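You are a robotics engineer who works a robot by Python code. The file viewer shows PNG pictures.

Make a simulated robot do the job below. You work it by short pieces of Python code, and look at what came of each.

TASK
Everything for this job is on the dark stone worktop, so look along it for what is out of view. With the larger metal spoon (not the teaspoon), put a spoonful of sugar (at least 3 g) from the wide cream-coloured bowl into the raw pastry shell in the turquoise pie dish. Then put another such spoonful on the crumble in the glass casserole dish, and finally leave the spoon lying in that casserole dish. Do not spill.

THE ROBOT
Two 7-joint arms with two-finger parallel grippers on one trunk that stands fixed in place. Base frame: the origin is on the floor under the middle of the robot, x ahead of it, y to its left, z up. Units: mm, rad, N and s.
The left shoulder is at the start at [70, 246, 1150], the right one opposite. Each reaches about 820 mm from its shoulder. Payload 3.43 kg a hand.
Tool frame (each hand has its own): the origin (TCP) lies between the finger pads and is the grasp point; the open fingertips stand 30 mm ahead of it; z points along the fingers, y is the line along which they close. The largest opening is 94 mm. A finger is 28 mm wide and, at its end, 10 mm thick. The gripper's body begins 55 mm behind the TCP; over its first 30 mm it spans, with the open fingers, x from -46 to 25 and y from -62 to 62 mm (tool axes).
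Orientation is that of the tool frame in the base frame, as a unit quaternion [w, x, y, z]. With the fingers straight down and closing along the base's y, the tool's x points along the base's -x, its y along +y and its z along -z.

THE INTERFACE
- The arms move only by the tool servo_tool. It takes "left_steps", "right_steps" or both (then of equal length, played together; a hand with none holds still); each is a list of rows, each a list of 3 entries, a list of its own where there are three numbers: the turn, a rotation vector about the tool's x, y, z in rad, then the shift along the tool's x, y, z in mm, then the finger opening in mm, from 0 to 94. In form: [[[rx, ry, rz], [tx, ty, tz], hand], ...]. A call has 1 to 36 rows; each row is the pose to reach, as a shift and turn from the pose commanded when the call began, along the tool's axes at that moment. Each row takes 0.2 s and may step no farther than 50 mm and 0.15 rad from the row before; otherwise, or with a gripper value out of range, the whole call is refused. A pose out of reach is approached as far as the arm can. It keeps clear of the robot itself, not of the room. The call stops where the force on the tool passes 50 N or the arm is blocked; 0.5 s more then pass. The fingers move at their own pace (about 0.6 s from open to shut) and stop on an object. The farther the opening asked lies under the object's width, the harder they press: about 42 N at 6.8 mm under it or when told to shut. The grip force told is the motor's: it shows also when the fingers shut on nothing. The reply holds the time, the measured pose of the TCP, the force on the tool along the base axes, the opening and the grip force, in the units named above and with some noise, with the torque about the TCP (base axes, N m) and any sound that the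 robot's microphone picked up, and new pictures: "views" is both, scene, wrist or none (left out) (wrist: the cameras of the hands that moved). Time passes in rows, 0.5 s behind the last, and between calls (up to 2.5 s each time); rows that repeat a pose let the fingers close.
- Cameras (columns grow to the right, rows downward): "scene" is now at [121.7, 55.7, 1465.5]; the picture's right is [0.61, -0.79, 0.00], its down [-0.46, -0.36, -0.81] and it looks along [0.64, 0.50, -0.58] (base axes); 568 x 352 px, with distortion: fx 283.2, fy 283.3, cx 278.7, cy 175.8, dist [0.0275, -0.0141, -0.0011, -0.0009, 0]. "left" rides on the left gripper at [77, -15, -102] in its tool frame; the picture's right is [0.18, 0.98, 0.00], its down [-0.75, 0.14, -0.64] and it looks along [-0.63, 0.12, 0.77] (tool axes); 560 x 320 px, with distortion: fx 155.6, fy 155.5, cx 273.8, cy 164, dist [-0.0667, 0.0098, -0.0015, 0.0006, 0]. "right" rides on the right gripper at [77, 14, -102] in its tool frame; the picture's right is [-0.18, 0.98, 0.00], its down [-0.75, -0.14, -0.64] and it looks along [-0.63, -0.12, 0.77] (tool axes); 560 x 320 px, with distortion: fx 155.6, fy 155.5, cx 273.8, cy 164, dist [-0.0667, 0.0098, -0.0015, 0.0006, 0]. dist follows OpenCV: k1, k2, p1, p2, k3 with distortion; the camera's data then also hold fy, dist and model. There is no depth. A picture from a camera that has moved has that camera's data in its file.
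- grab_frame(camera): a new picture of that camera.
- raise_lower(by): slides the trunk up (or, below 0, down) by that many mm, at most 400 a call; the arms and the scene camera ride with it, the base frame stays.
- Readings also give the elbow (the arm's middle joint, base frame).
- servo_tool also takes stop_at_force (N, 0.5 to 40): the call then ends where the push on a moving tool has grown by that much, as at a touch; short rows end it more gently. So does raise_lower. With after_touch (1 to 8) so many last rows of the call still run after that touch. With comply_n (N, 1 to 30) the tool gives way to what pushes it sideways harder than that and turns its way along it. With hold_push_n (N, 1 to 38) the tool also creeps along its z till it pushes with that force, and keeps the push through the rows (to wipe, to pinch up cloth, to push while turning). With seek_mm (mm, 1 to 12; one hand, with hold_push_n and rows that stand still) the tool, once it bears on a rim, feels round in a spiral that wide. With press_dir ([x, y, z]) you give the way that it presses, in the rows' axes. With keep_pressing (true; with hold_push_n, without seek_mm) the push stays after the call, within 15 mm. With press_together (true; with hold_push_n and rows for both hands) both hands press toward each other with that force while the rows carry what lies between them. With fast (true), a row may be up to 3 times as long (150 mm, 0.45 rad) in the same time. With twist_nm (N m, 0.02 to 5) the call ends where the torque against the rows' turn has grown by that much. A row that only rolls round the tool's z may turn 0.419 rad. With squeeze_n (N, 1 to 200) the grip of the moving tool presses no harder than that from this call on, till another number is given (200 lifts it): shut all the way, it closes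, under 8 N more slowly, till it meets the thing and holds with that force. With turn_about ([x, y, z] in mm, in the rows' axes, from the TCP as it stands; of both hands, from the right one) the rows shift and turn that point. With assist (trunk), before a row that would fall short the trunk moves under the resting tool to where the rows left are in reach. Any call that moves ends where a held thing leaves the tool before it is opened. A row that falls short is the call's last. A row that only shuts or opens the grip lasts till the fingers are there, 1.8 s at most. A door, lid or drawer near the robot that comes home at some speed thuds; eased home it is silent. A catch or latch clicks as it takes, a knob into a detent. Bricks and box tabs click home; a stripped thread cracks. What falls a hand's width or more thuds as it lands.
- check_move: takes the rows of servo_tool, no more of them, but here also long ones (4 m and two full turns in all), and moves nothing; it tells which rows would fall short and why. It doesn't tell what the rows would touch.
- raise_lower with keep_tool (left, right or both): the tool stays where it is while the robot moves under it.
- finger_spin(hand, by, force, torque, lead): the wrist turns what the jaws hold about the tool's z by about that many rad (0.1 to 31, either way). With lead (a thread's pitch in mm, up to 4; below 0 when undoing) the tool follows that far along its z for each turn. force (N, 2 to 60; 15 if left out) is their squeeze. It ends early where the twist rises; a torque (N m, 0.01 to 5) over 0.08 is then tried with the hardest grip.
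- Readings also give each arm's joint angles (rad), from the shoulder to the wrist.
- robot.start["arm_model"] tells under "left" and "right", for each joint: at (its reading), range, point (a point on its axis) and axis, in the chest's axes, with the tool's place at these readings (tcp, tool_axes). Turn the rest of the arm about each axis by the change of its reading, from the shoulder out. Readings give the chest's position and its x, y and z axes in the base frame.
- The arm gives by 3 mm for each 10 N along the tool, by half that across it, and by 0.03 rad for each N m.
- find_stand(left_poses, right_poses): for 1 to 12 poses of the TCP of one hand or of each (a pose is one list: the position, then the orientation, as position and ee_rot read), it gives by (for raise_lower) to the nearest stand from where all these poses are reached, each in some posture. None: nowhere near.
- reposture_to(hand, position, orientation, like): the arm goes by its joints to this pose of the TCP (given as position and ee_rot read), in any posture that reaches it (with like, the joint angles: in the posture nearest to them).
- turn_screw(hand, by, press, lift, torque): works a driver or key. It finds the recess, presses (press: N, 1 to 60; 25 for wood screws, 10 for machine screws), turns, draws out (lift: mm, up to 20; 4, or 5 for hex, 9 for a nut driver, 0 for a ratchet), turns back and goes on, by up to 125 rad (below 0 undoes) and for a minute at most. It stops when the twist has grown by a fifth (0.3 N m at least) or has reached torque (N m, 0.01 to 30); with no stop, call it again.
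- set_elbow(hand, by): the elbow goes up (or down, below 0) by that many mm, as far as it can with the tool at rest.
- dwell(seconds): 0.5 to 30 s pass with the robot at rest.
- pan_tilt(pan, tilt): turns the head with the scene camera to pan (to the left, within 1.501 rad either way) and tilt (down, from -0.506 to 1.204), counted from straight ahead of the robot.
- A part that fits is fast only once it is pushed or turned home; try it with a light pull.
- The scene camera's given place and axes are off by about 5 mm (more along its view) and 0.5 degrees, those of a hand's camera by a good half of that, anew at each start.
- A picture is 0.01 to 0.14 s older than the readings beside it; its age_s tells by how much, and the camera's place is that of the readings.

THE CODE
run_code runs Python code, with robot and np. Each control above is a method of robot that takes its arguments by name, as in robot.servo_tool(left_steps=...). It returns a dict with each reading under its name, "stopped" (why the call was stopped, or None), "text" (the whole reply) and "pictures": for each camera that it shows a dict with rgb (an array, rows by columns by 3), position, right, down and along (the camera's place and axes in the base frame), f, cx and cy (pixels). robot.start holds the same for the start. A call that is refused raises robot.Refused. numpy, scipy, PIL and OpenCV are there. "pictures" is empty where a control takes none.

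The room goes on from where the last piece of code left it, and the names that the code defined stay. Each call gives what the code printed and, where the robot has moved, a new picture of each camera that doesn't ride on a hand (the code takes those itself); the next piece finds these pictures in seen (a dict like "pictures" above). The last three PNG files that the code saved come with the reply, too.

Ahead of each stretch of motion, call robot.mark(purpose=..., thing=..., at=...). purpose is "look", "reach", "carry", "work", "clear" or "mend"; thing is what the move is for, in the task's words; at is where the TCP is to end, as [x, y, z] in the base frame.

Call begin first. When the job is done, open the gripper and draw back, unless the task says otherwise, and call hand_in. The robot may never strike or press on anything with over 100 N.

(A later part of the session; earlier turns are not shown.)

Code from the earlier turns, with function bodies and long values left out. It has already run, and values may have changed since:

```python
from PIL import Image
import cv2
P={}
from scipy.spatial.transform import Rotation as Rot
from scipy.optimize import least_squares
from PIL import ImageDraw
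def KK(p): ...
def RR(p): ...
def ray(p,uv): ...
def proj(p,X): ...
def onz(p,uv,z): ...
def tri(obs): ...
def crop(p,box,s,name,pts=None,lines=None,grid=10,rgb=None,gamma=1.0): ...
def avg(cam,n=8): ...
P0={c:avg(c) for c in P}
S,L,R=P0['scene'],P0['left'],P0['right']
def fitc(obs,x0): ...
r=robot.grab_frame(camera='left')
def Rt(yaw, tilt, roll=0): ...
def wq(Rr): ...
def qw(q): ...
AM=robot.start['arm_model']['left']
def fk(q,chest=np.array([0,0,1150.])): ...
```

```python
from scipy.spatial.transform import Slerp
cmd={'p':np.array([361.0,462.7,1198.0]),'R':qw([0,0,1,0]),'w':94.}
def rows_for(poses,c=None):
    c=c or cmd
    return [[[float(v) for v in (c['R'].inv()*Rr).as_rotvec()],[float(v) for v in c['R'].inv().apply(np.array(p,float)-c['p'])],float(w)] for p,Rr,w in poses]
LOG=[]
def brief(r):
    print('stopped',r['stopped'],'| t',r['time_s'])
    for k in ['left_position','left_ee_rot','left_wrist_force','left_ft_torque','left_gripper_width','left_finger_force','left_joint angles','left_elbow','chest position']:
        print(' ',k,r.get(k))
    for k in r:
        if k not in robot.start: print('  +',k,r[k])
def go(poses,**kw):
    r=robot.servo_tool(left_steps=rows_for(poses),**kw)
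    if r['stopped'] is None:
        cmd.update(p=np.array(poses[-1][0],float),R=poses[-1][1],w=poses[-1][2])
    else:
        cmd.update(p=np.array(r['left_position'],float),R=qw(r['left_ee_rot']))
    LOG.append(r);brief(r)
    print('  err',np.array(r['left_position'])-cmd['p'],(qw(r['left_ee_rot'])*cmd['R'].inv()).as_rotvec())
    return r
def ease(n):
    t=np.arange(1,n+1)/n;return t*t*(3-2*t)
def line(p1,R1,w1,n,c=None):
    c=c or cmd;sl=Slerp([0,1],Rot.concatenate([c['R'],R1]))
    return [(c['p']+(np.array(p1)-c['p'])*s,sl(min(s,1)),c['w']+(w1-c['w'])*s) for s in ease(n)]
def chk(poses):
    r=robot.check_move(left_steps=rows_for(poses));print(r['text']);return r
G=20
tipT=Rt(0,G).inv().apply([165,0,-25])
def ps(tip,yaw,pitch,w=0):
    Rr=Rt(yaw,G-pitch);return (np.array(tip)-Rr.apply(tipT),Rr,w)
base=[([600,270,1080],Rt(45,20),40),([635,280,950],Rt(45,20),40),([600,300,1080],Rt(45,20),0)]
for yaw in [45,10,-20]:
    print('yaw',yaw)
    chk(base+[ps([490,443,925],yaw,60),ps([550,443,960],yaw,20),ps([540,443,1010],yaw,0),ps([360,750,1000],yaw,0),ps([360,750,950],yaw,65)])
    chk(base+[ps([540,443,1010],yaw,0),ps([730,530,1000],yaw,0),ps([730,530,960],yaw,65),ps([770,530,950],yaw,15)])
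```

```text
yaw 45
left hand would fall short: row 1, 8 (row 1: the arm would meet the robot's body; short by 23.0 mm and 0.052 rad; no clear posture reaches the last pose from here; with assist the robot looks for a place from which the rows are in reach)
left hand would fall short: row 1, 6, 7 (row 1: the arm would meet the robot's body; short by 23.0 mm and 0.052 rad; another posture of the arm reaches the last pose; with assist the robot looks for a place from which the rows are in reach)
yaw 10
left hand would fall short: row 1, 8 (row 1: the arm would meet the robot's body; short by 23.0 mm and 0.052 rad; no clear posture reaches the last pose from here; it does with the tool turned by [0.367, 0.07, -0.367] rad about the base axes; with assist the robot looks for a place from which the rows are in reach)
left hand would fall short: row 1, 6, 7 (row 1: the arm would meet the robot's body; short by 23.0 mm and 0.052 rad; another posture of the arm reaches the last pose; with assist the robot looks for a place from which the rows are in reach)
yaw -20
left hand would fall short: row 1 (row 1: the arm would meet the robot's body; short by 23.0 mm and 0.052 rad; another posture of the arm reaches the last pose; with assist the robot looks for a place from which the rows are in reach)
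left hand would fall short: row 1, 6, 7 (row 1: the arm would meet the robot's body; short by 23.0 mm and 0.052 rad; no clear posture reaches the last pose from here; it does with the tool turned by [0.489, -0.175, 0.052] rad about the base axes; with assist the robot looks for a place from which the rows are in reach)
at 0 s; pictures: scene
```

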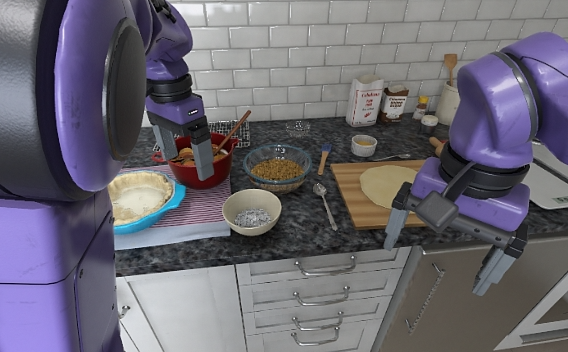

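```python
lo,hi=np.array(AM['range']).T
def ik(p,Rr,q0,chest=np.array([0,0,1150.]),wreg=0.3):
    q0=np.clip(q0,lo+1e-3,hi-1e-3)
    def f(q):
        a,b,_=fk(q,chest);return np.r_[a-p,200*(b*Rr.inv()).as_rotvec(),wreg*(q-q0)]
    r=least_squares(f,q0,bounds=(lo,hi));return r.x,np.linalg.norm(r.fun[:6])
def track(poses,q0,c=None,chest=np.array([0,0,1150.])):
    c=dict(c or cmd);q=np.array(q0)
    for p,Rr,w in poses:
        for a,b,_ in line(p,Rr,w,6,c): q,e=ik(a,b,q,chest)
        c=dict(p=np.array(p,float),R=Rr,w=w);pts=fk(q,chest)[2]
        print(np.round(p),q.round(2),'e %.1f'%e,'elb',pts[3].round(),'wr',pts[5].round())
    return q
track(base+[ps([490,443,925],10,60),ps([550,443,960],10,20),ps([540,443,1010],10,0),ps([360,750,1000],10,0),ps([360,750,950],10,65),ps([730,530,1000],10,0),ps([730,530,960],10,65)],AM['at'])
for tl in [0,10,20,30]:
    print(tl)
    chk([([620,290,1080],Rt(45,tl),40),([635,280,950],Rt(45,tl),40)])
    chk([([560,350,1100],Rt(30,tl),40),([630,280,1010],Rt(45,tl),40),([635,280,950],Rt(45,tl),40)])
```

```text
[ 600  270 1080] [ 2.55 -0.4  -0.34  1.51  0.63 -1.04  0.86] e 0.0 elb [ 244.  142. 1359.] wr [ 554.  224. 1258.]
[635 280 950] [ 2.21 -0.36 -0.38  1.38  0.6  -0.8   0.82] e 0.0 elb [ 307.  155. 1293.] wr [ 589.  234. 1128.]
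[ 600  300 1080] [ 2.54 -0.35 -0.37  1.51  0.61 -1.02  0.8 ] e 0.0 elb [ 249.  158. 1362.] wr [ 554.  254. 1258.]
[ 430.  432. 1080.] [ 2.45  0.2  -0.38  1.33  0.71 -2.23  0.53] e 0.0 elb [ 270.  316. 1350.] wr [ 550.  454. 1226.]
[ 406.  418. 1040.] [ 2.92  0.13 -0.45  2.01  0.25 -1.02 -0.01] e 0.0 elb [ 159.  296. 1423.] wr [ 406.  418. 1230.]
[ 378.  414. 1035.] [ 2.97 -0.18 -0.65  2.36  0.96 -0.65 -0.89] e 0.0 elb [ 143.  211. 1430.] wr [ 313.  403. 1214.]
[ 198.  721. 1025.] [ 2.97  0.55 -1.42  1.63  0.84 -1.06 -1.32] e 0.0 elb [ 114.  423. 1377.] wr [ 134.  710. 1204.]
[ 314.  742. 1110.] [ 1.95  0.82 -0.97  0.25  1.3  -2.86  0.25] e 16.8 elb [ 244.  474. 1201.] wr [ 436.  746. 1246.]
[ 568.  501. 1025.] [ 2.16 -0.15 -0.99  1.49  1.54 -1.19 -0.67] e 0.0 elb [ 319.  226. 1299.] wr [ 503.  490. 1204.]
[ 684.  522. 1120.] [ 1.8   0.26 -1.41  0.19  2.21 -2.7   0.74] e 148.8 elb [ 336.  348. 1208.] wr [ 644.  465. 1275.]
0
every row is in reach
every row is in reach
10
every row is in reach
every row is in reach
20
every row is in reach
every row is in reach
30
left hand would fall short: row 1 (row 1: the arm would meet the robot's body; short by 105.0 mm and 0.297 rad; another posture of the arm reaches the last pose; with assist the robot looks for a place from which the rows are in reach)
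left hand would fall short: row 1 (row 1: the arm would meet the robot's body; short by 21.0 mm and 0.07 rad; another posture of the arm reaches the last pose; with assist the robot looks for a place from which the rows are in reach)
at 0 s; pictures: scene
```

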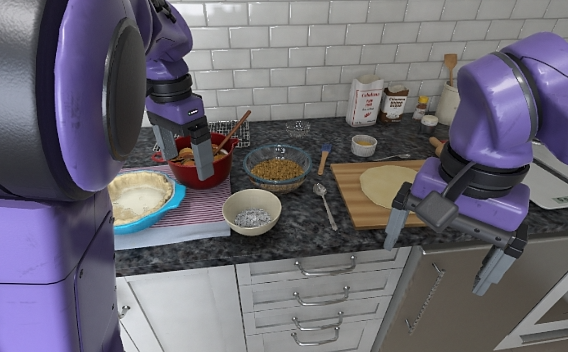

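```python
R0=qw([0,0,1,0]);p0=np.array([361.0,462.7,1198.0])
camT={k:R0.inv().apply(L[k]) for k in['right','down','along']};camT['position']=R0.inv().apply(L['position']-p0);print(camT)
def vcam(p,Rr):
    c=dict(L)
    for k in['right','down','along']:c[k]=Rr.apply(camT[k])
    c['position']=np.array(p)+Rr.apply(camT['position']);return c
def circ(x,y,z,r,n=60):
    a=np.linspace(0,2*np.pi,n);return np.c_[x+r*np.cos(a),y+r*np.sin(a),np.full(n,z)]
objs=[circ(504,443,977,75),circ(504,443,929,48),circ(711,522,978,110),np.linspace([610,255,925],[750,395,930],10),circ(730,375,928,22)]
for nm,(p,Rr) in zip('abc',[([520,360,1090],Rt(30,10)),([560,340,1060],Rt(30,10)),([625,275,1010],Rt(45,18))]):
    c=vcam(p,Rr);crop(c,(0,0,560,320),2,nm+'.png',lines=[proj(c,o) for o in objs],grid=0)
```

```text
{'right': array([ 0.185,  0.983, -0.001]), 'down': array([-0.754,  0.141, -0.641]), 'along': array([-0.63 ,  0.119,  0.767]), 'position': array([  76.7,  -15.6, -103.1])}
at 0 s; pictures: a.png, b.png, c.png
```

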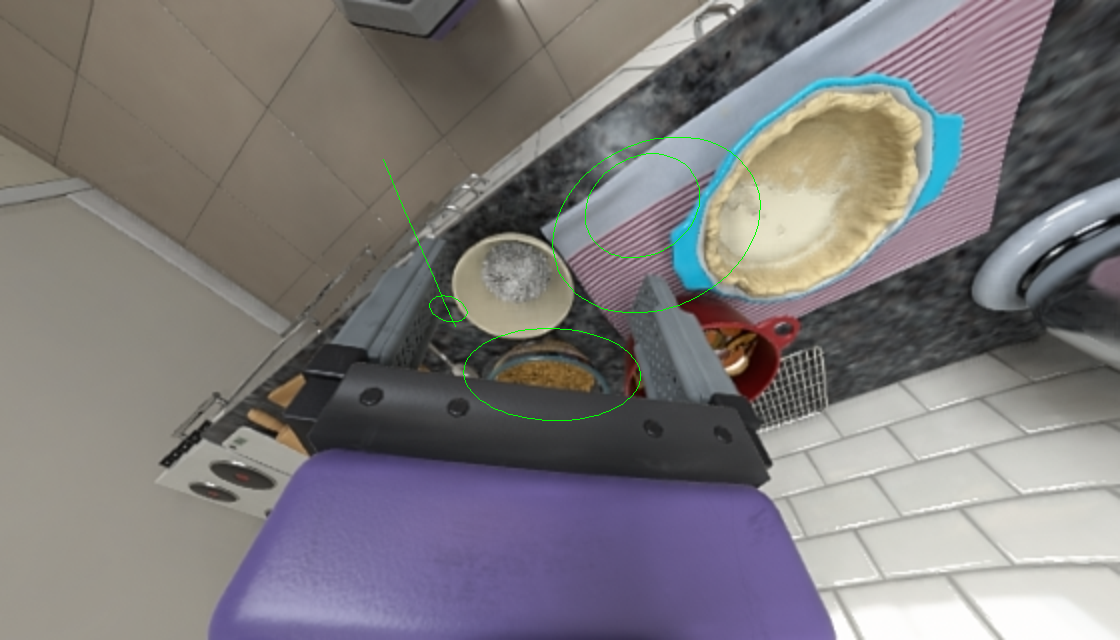

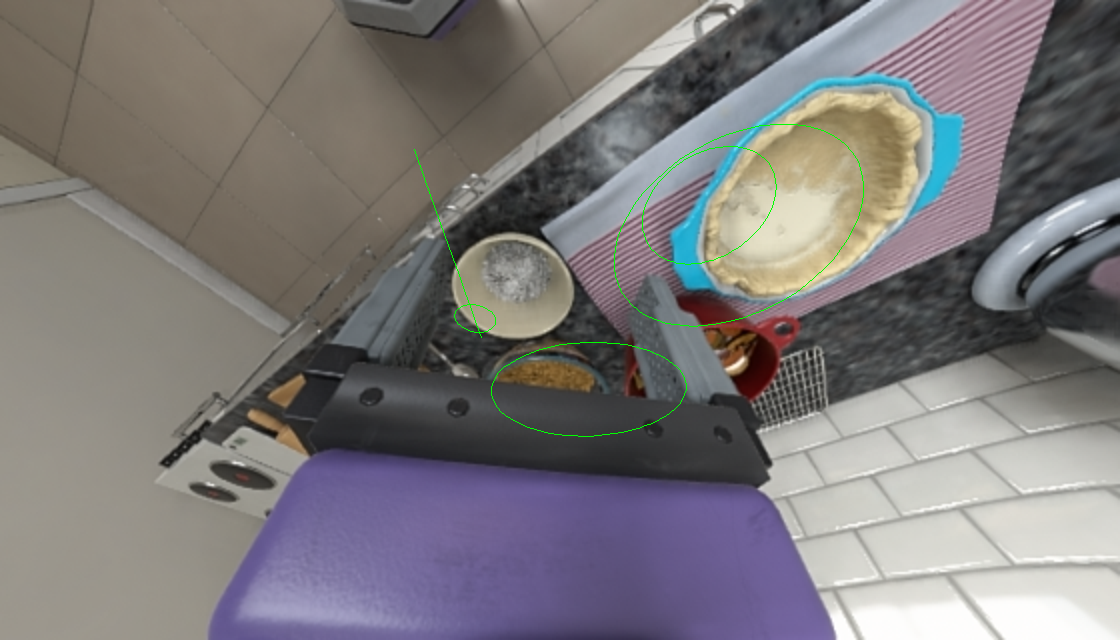

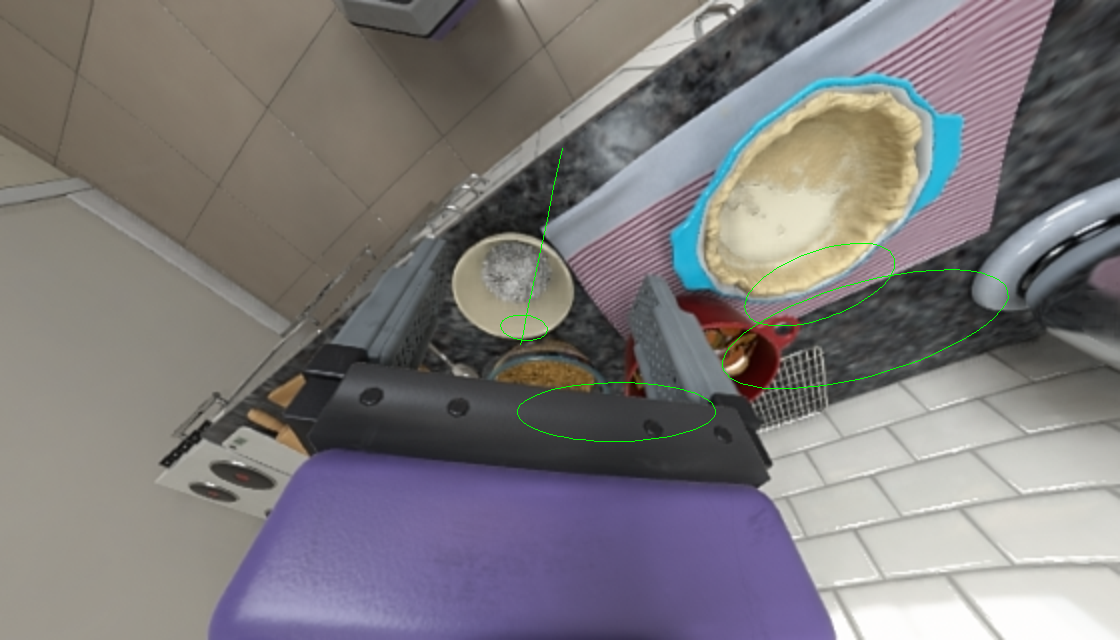

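```python
robot.mark(purpose='reach',thing='larger metal spoon',at=[640,285,950])
r=go(line([545,352,1065],Rt(27,12),94,11))
P1={c:avg(c) for c in P}
crop(P1['left'],(0,0,560,320),3,'a.png',lines=[proj(P1['left'],o) for o in objs],grid=0)
crop(P1['left'],(180,55,290,185),9,'b.png')
crop(P1['left'],(290,50,430,170),9,'c.png')
```

```text
stopped None | t 2.7
  left_position [546.0, 353.1, 1064.8]
  left_ee_rot [0.103, -0.233, 0.967, 0.024]
  left_wrist_force [0.2, -0.4, -0.1]
  left_ft_torque [0.01, 0.0, 0.03]
  left_gripper_width 94.2
  left_finger_force 0.1
  left_joint angles [2.618, -0.23, -0.442, 1.689, 0.749, -1.025, 0.216]
  left_elbow [238.0, 192.9, 1384.2]
  chest position [0.2, 0.2, 1150.0]
  + left joints allow a turn about the tool's z of [4.538, -0.524]
  err [ 1.   1.1 -0.2] [-0.    -0.003  0.001]
at 3 s; pictures: scene, a.png, b.png, c.png
```

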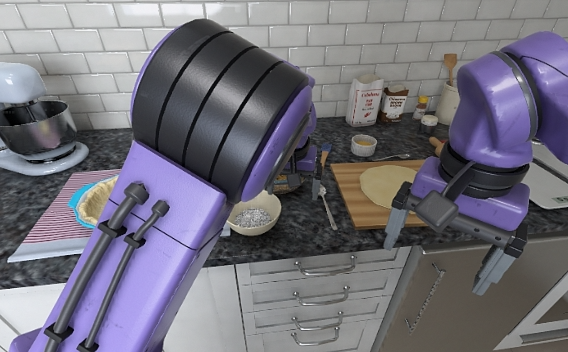

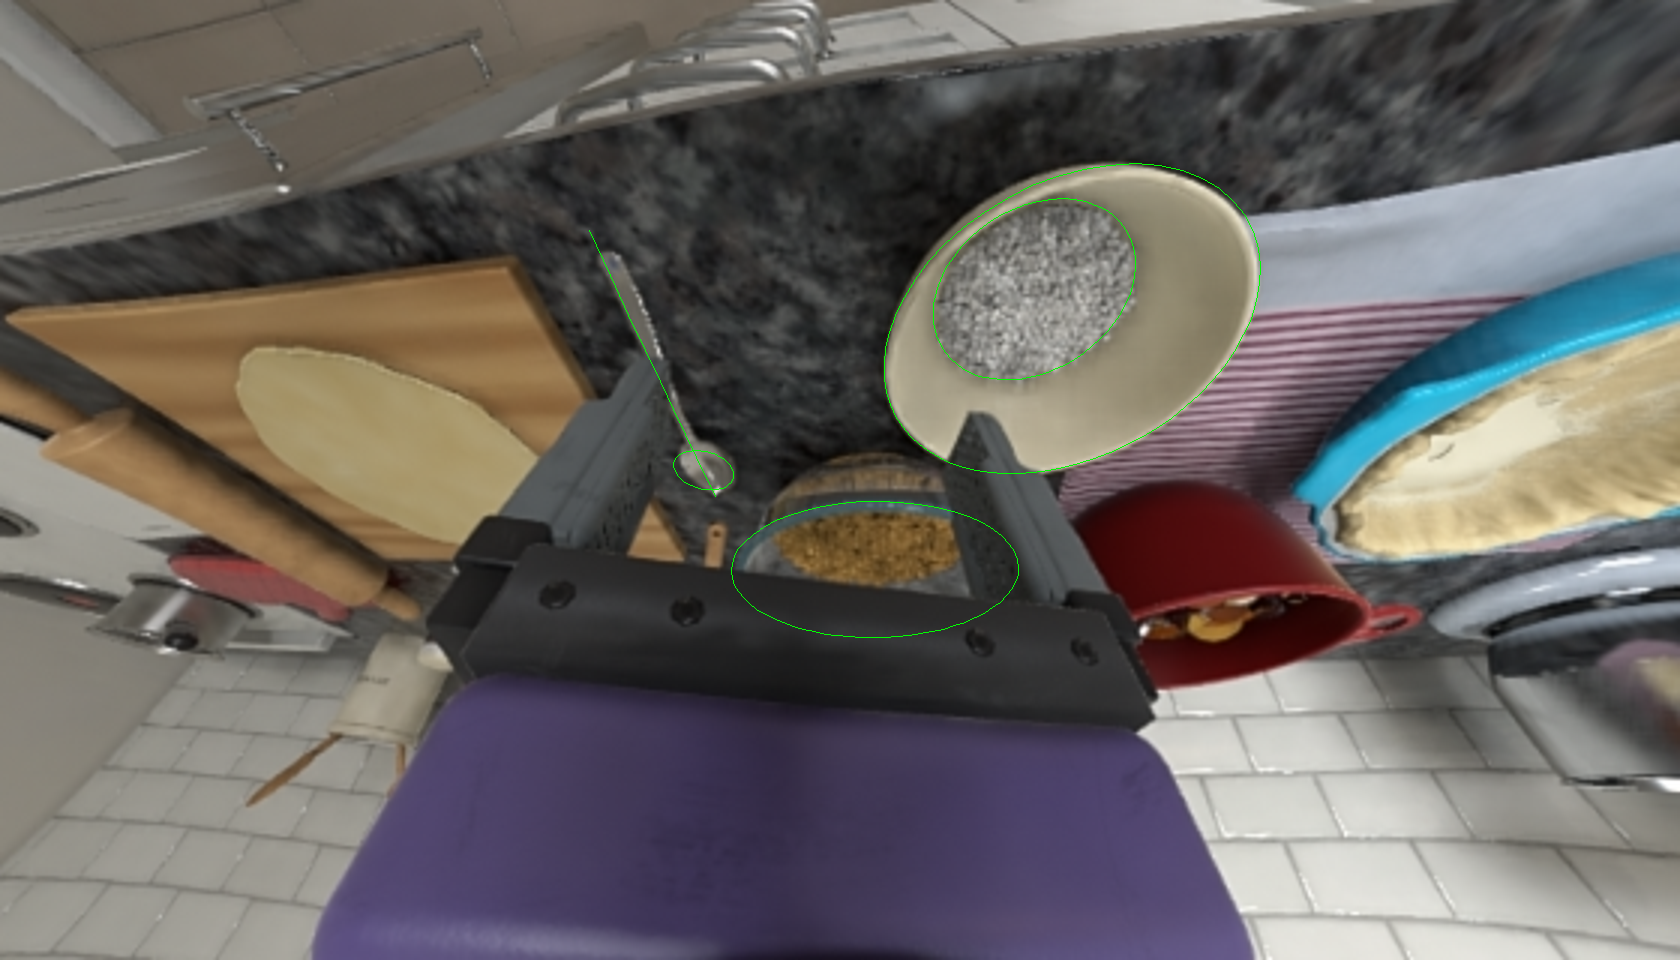

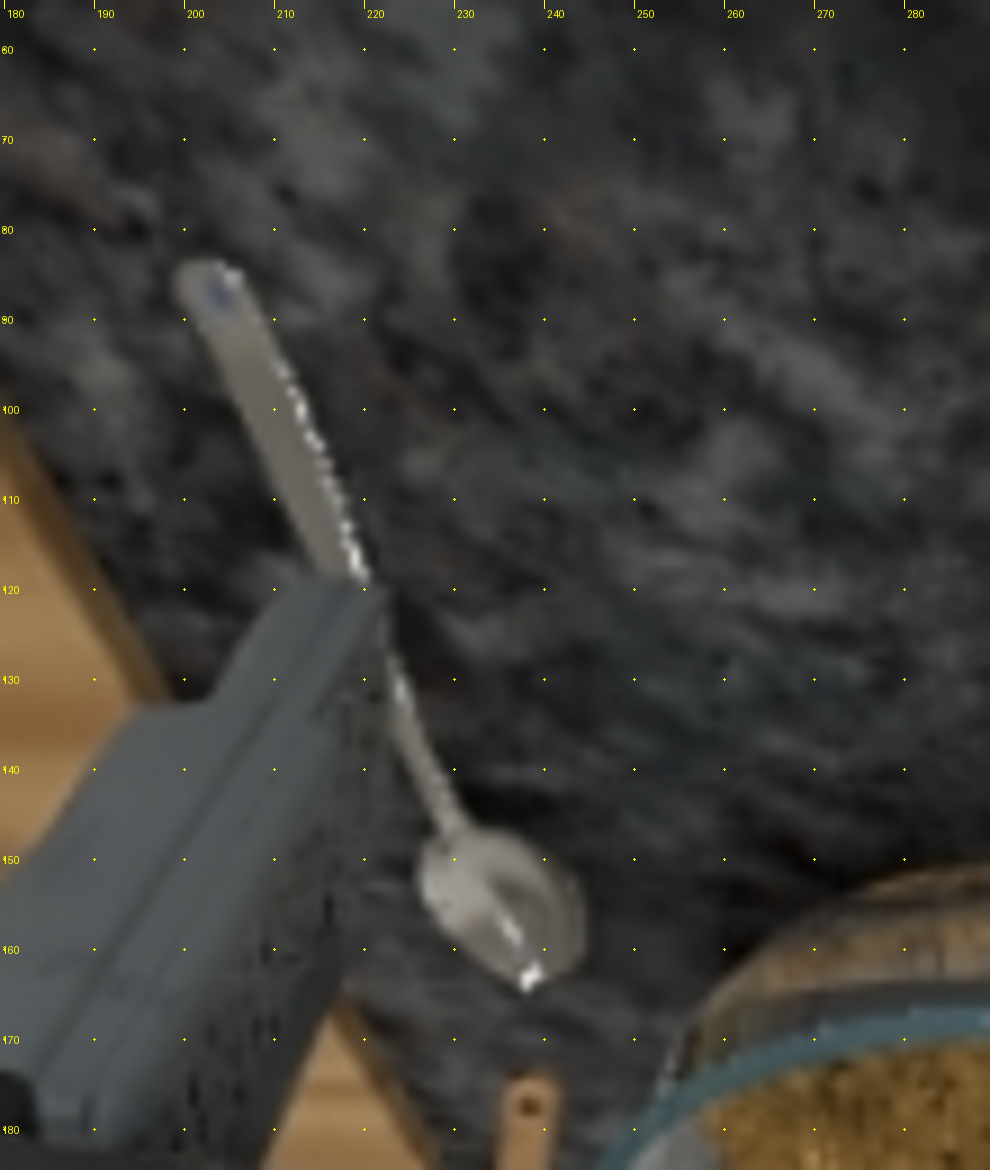

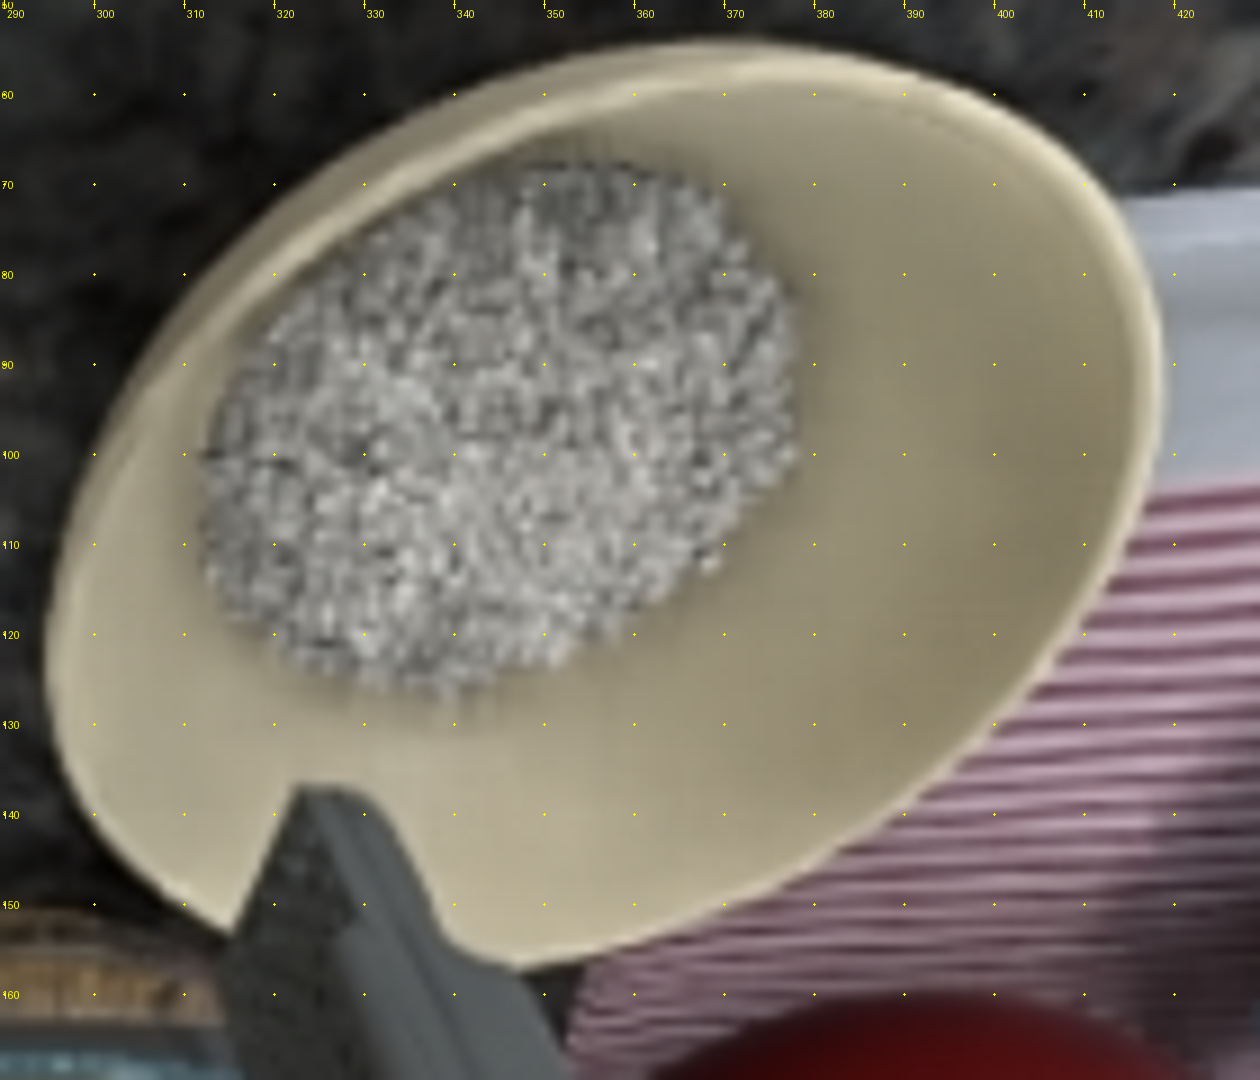

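```python
L1=P1['left']
print('handle end',tri([(S,(335,230)),(R,(358.5,142.8)),(L1,(202,83.5))]))
print('neck',tri([(S,(322,194.5)),(L,(226,182.5)),(R,(385.3,163.5)),(L1,(230,147))]))
print('tip',tri([(S,(316.5,182.5)),(R,(395,171.5)),(L1,(240.5,164))]))
print('brush',tri([(S,(319.5,174.5)),(R,(395.5,179.3)),(L1,(238.5,173.2))]))
def ortho(p,z,xs,ys):
    X,Y=np.meshgrid(xs,ys);uv=proj(p,np.c_[X.ravel(),Y.ravel(),np.full(X.size,z)]).astype(np.float32)
    return cv2.remap(p['rgb'],uv[:,0].reshape(X.shape),uv[:,1].reshape(X.shape),cv2.INTER_CUBIC)
def ncc(a,b):
    f=lambda a:(lambda g:cv2.GaussianBlur(g,(0,0),1.5)-cv2.GaussianBlur(g,(0,0),8))(a.astype(np.float32).mean(2))
    a=f(a);b=f(b);m=10
    c=cv2.matchTemplate(a,b[m:-m,m:-m],cv2.TM_CCOEFF_NORMED);i=np.unravel_index(c.argmax(),c.shape)
    return round(float(c[m,m]),2),round(float(c.max()),2),int(i[1]-m),int(i[0]-m)
xs=np.arange(555,640);ys=np.arange(300,390)
for z in range(895,935,5): print(z,[ncc(ortho(a,z,xs,ys),ortho(L1,z,xs,ys)) for a in (L,S,R)])
```

```text
handle end (array([625.623, 262.063, 908.523]), [array([-1.2,  0.5]), array([-0.3,  1. ]), array([-0.6, -0.5])])
neck (array([711.207, 354.711, 924.24 ]), [array([-1.2,  1.3]), array([-0.1,  0.4]), array([0. , 1.2]), array([-0.4, -0.4])])
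tip (array([758.505, 402.297, 919.24 ]), [array([-1.,  1.]), array([-0.1,  0.7]), array([-0.7,  0.5])])
brush (array([803.883, 419.302, 916.108]), [array([-1.2,  1.3]), array([-0.3,  0.8]), array([-0.7,  0.8])])
895 [(0.07, 0.26, 2, -9), (-0.16, 0.98, 8, 2), (0.7, 0.96, -2, 5)]
900 [(0.12, 0.27, 0, -6), (0.07, 0.98, 7, 0), (0.81, 0.97, -2, 2)]
905 [(0.19, 0.27, -1, -4), (0.36, 0.98, 5, -1), (0.74, 0.97, -3, -1)]
910 [(0.22, 0.29, -2, -1), (0.6, 0.98, 3, -3), (0.5, 0.97, -3, -3)]
915 [(0.2, 0.31, -3, 2), (0.69, 0.96, 2, -4), (0.21, 0.97, -4, -6)]
920 [(0.15, 0.32, -5, 5), (0.6, 0.94, 0, -6), (-0.03, 0.96, -5, -8)]
925 [(0.11, 0.34, -6, 7), (0.4, 0.92, -1, -7), (-0.18, 0.95, -5, -10)]
930 [(0.03, 0.35, -7, 10), (0.13, 0.89, -3, -8), (-0.26, 0.79, -6, -10)]
at 3 s; pictures: none, as the robot has not moved
```

```python
robot.mark(purpose='reach',thing='larger metal spoon',at=[647,284,943])
pp=line([636,274,990],Rt(46.5,17),50,8);chk(pp)
r=go(pp)
P2={c:avg(c) for c in P};L2=P2['left']
crop(L2,(0,0,560,320),3,'a.png',lines=[proj(L2,o) for o in objs[:3]],grid=0)
crop(L2,(225,65,325,190),9,'b.png')
crop(P2['right'],(0,0,560,320),3,'c.png',grid=0)
```

```text
every row is in reach
stopped None | t 5.0
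  left_position [636.2, 272.7, 989.7]
  left_ee_rot [0.135, -0.39, 0.909, 0.056]
  left_wrist_force [-0.1, -0.1, 0.1]
  left_ft_torque [-0.03, 0.02, -0.02]
  left_gripper_width 48.9
  left_finger_force 0.2
  left_joint angles [2.307, -0.225, -0.229, 1.328, 0.389, -0.939, 1.016]
  left_elbow [302.5, 189.0, 1318.6]
  chest position [-0.1, 0.4, 1150.7]
  + left joints allow a turn about the tool's z of [4.887, -0.873]
  err [ 0.2 -1.3 -0.3] [-0.005 -0.    -0.002]
at 5 s; pictures: scene, a.png, b.png, c.png
```

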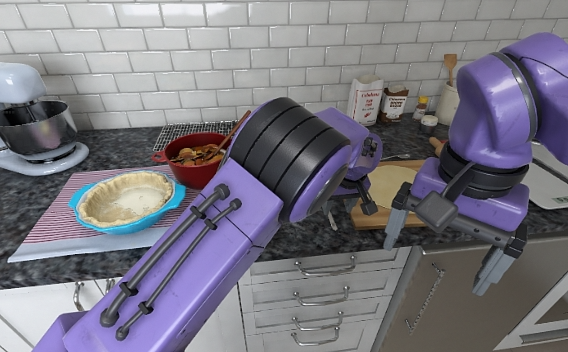

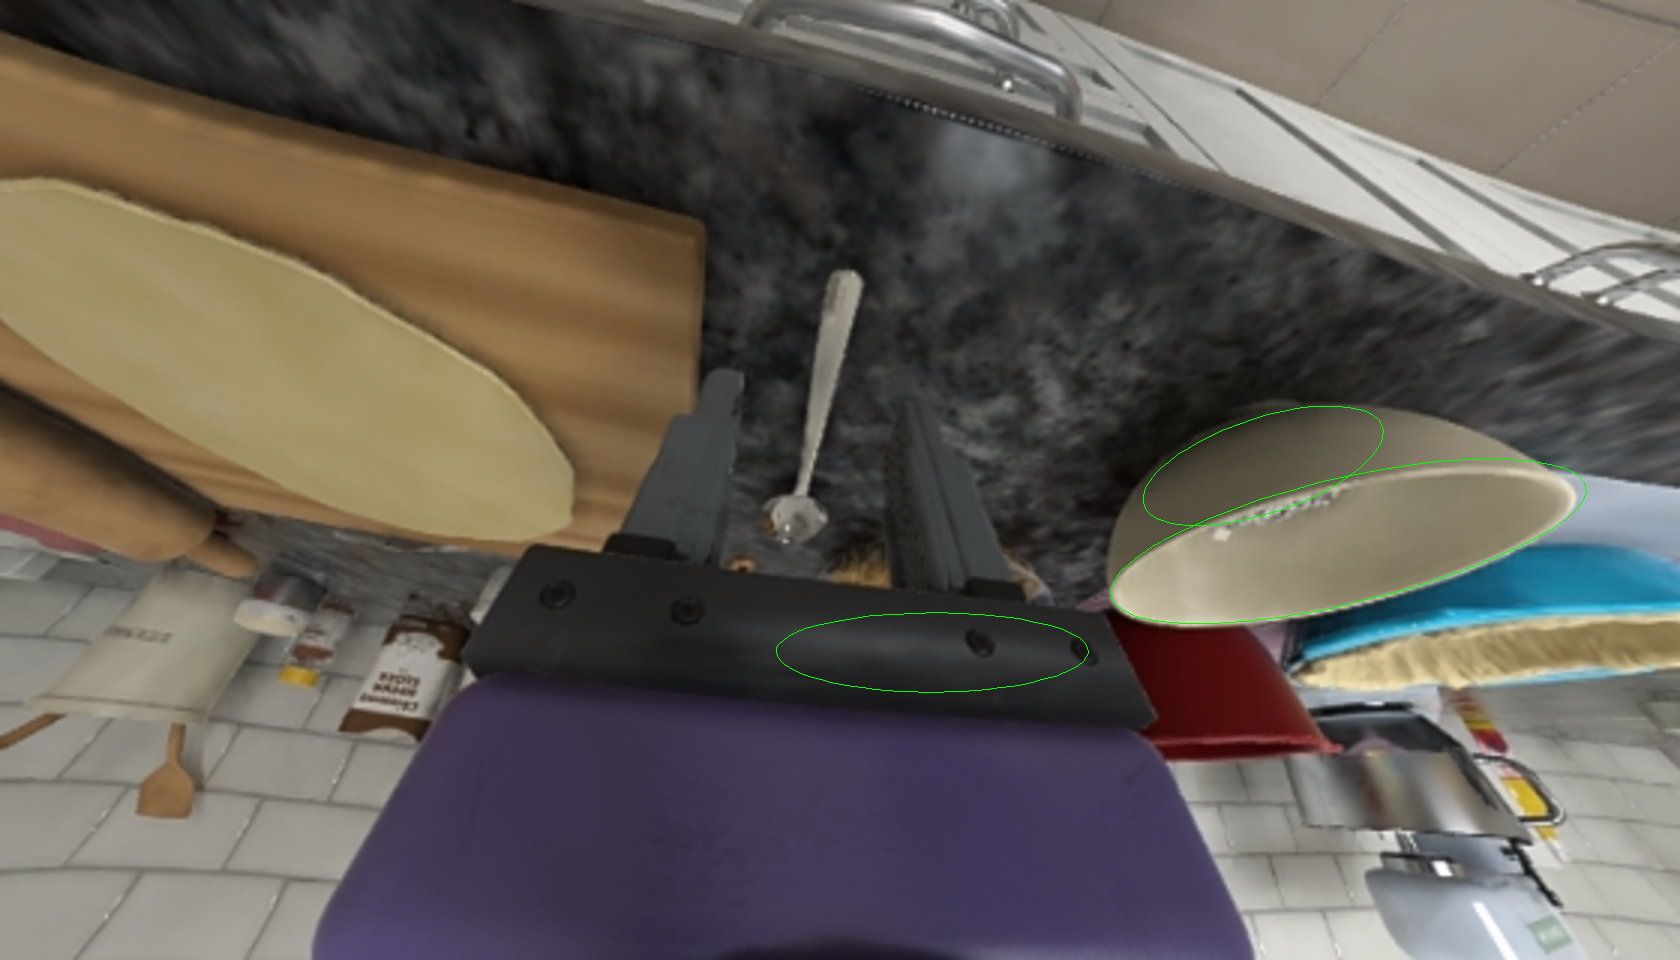

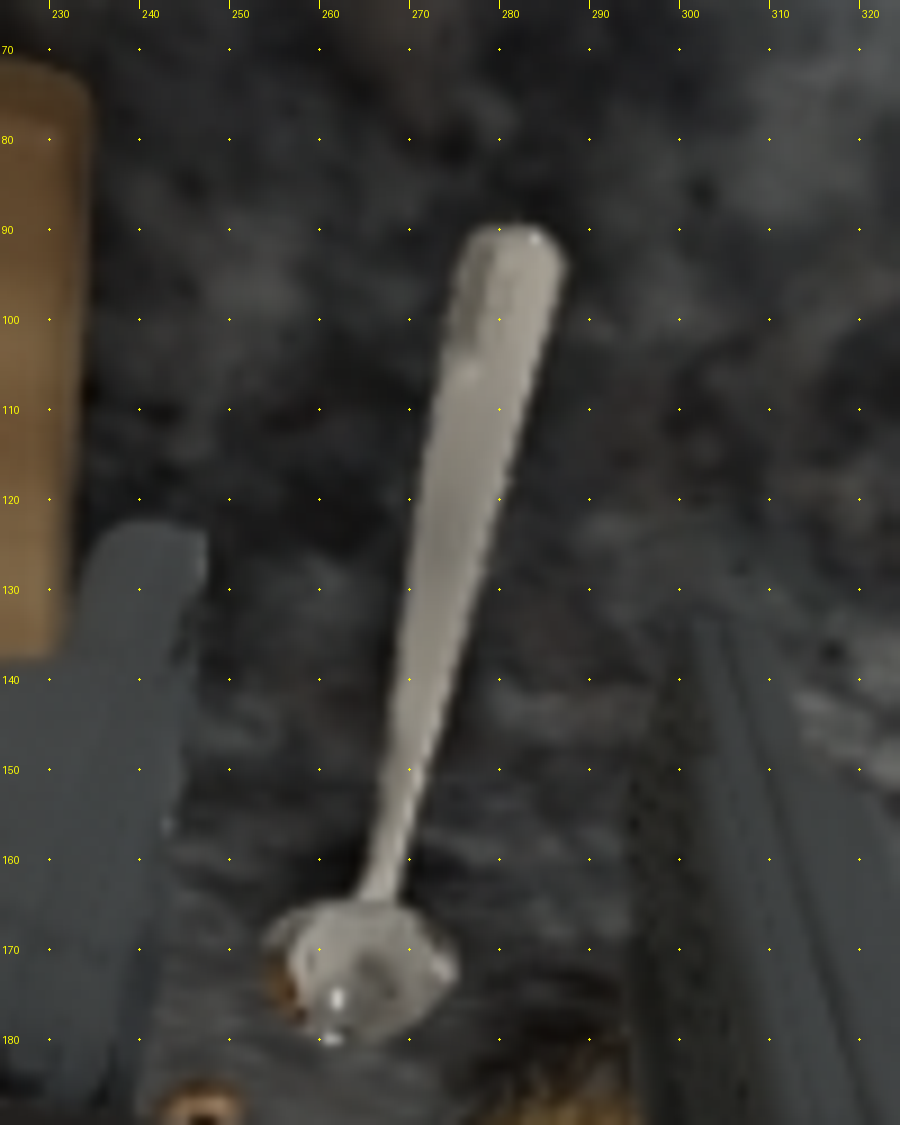

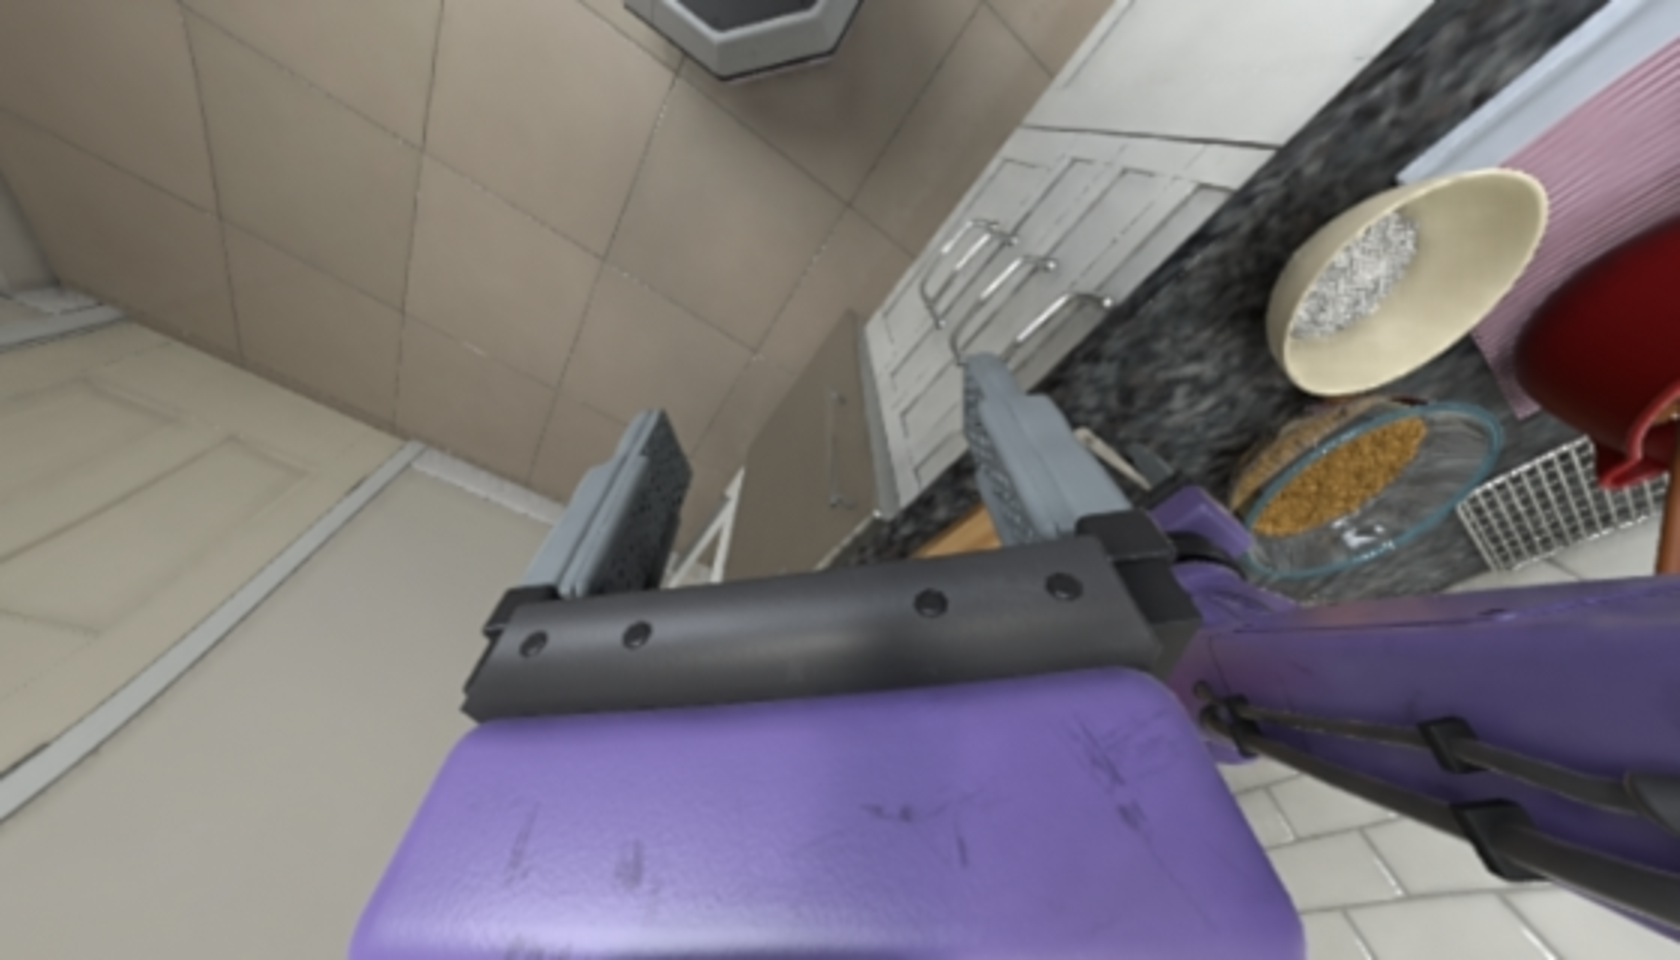

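```python
views={'S':S,'R':R,'L':L,'L1':L1,'L2':L2}
def bp(a): g=a.astype(np.float32).mean(2);return cv2.GaussianBlur(g,(0,0),2)-cv2.GaussianBlur(g,(0,0),7)
def match(a,b,m=10):
    c=cv2.matchTemplate(bp(a),bp(b)[m:-m,m:-m],cv2.TM_CCOEFF_NORMED);i,j=np.unravel_index(c.argmax(),c.shape)
    if min(i,j)==0 or max(i,j)==2*m: return 0,0,0
    f=lambda a,b,c:0.5*(a-c)/(a-2*b+c)
    return c.max(),j-m+f(*c[i,j-1:j+2]),i-m+f(*c[i-1:i+2,j])
def stone(a):
    a=a.astype(float);return a.max()<125 and (a.max(2)-a.min(2)).max()<28 and a.min()>0
M=[]
for x in range(150,900,25):
  for y in range(50,800,25):
    xs=np.arange(x-28,x+29);ys=np.arange(y-28,y+29)
    ok={}
    for k,p in views.items():
        uv=proj(p,[x,y,906])[0]
        if 8<uv[0]<550 and 8<uv[1]<310 and (np.array([x,y,906])-p['position'])@p['along']>50 and p['rgb'][int(uv[1]),int(uv[0])].max()<125:
            o=ortho(p,906,xs,ys)
            if stone(o[5:-5,5:-5]): ok[k]=o
    ks=[k for k in['L1','L2','L','S','R'] if k in ok]
    if len(ks)<2: continue
    for k in ks[1:]:
        c,dx,dy=match(ok[k],ok[ks[0]])
        if c>0.88: M.append((ks[0],proj(views[ks[0]],[x,y,906])[0],k,proj(views[k],[x+dx,y+dy,906])[0],x,y,dx,dy))
from collections import Counter
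print(Counter((m[0],m[2]) for m in M))
def corr(p,d):
    q=dict(p);A=RR(p).T;U,_,V=np.linalg.svd(A);A=U@V
    q['position']=p['position']+A@d[:3];B=A@Rot.from_rotvec(d[3:]).as_matrix()
    q['right'],q['down'],q['along']=B.T;return q
def res(x):
    vs={k:corr(p,x[{'S':0,'R':6,'L':12}[k[0]]:][:6]) for k,p in views.items()}
    e=[(proj(vs[m[2]],onz(vs[m[0]],m[1],x[18]))[0]-m[3])/0.35 for m in M]
    sg=np.r_[[4,4,7],[.007]*3,[2.5,2.5,3.5],[.004]*3,[2.5,2.5,3.5],[.004]*3]
    return np.r_[np.ravel(e),x[:18]/sg]
sol=least_squares(res,np.r_[np.zeros(18),906],loss='soft_l1',x_scale=np.r_[([1]*3+[.002]*3)*3,1])
print(sol.x[:18].reshape(3,6),sol.x[18],np.median(abs(sol.fun))*.35);print(np.sqrt(np.diag(np.linalg.inv(sol.jac.T@sol.jac))))
```

```text
Counter({('L1', 'S'): 24, ('L1', 'R'): 23, ('L1', 'L2'): 16, ('S', 'R'): 9, ('L2', 'R'): 3, ('L1', 'L'): 3, ('L2', 'L'): 1, ('L', 'S'): 1})
[[-3.536  0.293  7.574 -0.001 -0.003 -0.001]
 [ 2.326  1.567 -0.11  -0.     0.003  0.001]
 [ 2.375 -0.363 -1.899 -0.005 -0.001 -0.003]] 910.7155375090014 0.05153892259153281
[3.24  2.578 3.572 0.003 0.003 0.003 2.45  2.088 2.402 0.003 0.003 0.003 1.454 1.934 2.114 0.002 0.002 0.002 2.253]
at 5 s; pictures: none, as the robot has not moved
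```

```python
CX=sol.x.copy()
def cc(p,k): return corr(p,CX[{'S':0,'R':6,'L':12}[k[0].upper()]:][:6])
V={k:cc(p,k) for k,p in views.items()}
print('handle end',tri([(V['S'],(335,230)),(V['R'],(358.5,142.8)),(V['L1'],(202,83.5)),(V['L2'],(282,89.4))]))
print('neck',tri([(V['S'],(322,194.5)),(V['L'],(226,182.5)),(V['R'],(385.3,163.5)),(V['L1'],(230,147)),(V['L2'],(266.3,164.7))]))
print('tip',tri([(V['S'],(316.5,182.5)),(V['R'],(395,171.5)),(V['L1'],(240.5,164)),(V['L2'],(263,180.3))]))
crop(L2,(355,120,540,220),8,'a.png',gamma=.7)
crop(S,(305,175,345,237),18,'b.png',gamma=.8,grid=5)
crop(R,(350,135,405,180),20,'c.png',gamma=.8,grid=5)
```

```text
handle end (array([623.63 , 265.046, 910.972]), [array([ 0.1, -0.1]), array([-0.3,  0.1]), array([0.4, 0.1]), array([ 0.7, -0.1])])
neck (array([708.707, 357.137, 927.314]), [array([0.1, 0.3]), array([ 0. , -0.2]), array([0.1, 0.5]), array([ 0.2, -0.1]), array([0.1, 0.2])])
tip (array([750.914, 402.531, 925.235]), [array([-0.1,  0.2]), array([ 0.3, -0.3]), array([-0.3,  0.3]), array([-0.5,  0.1])])
at 5 s; pictures: a.png, b.png, c.png
```

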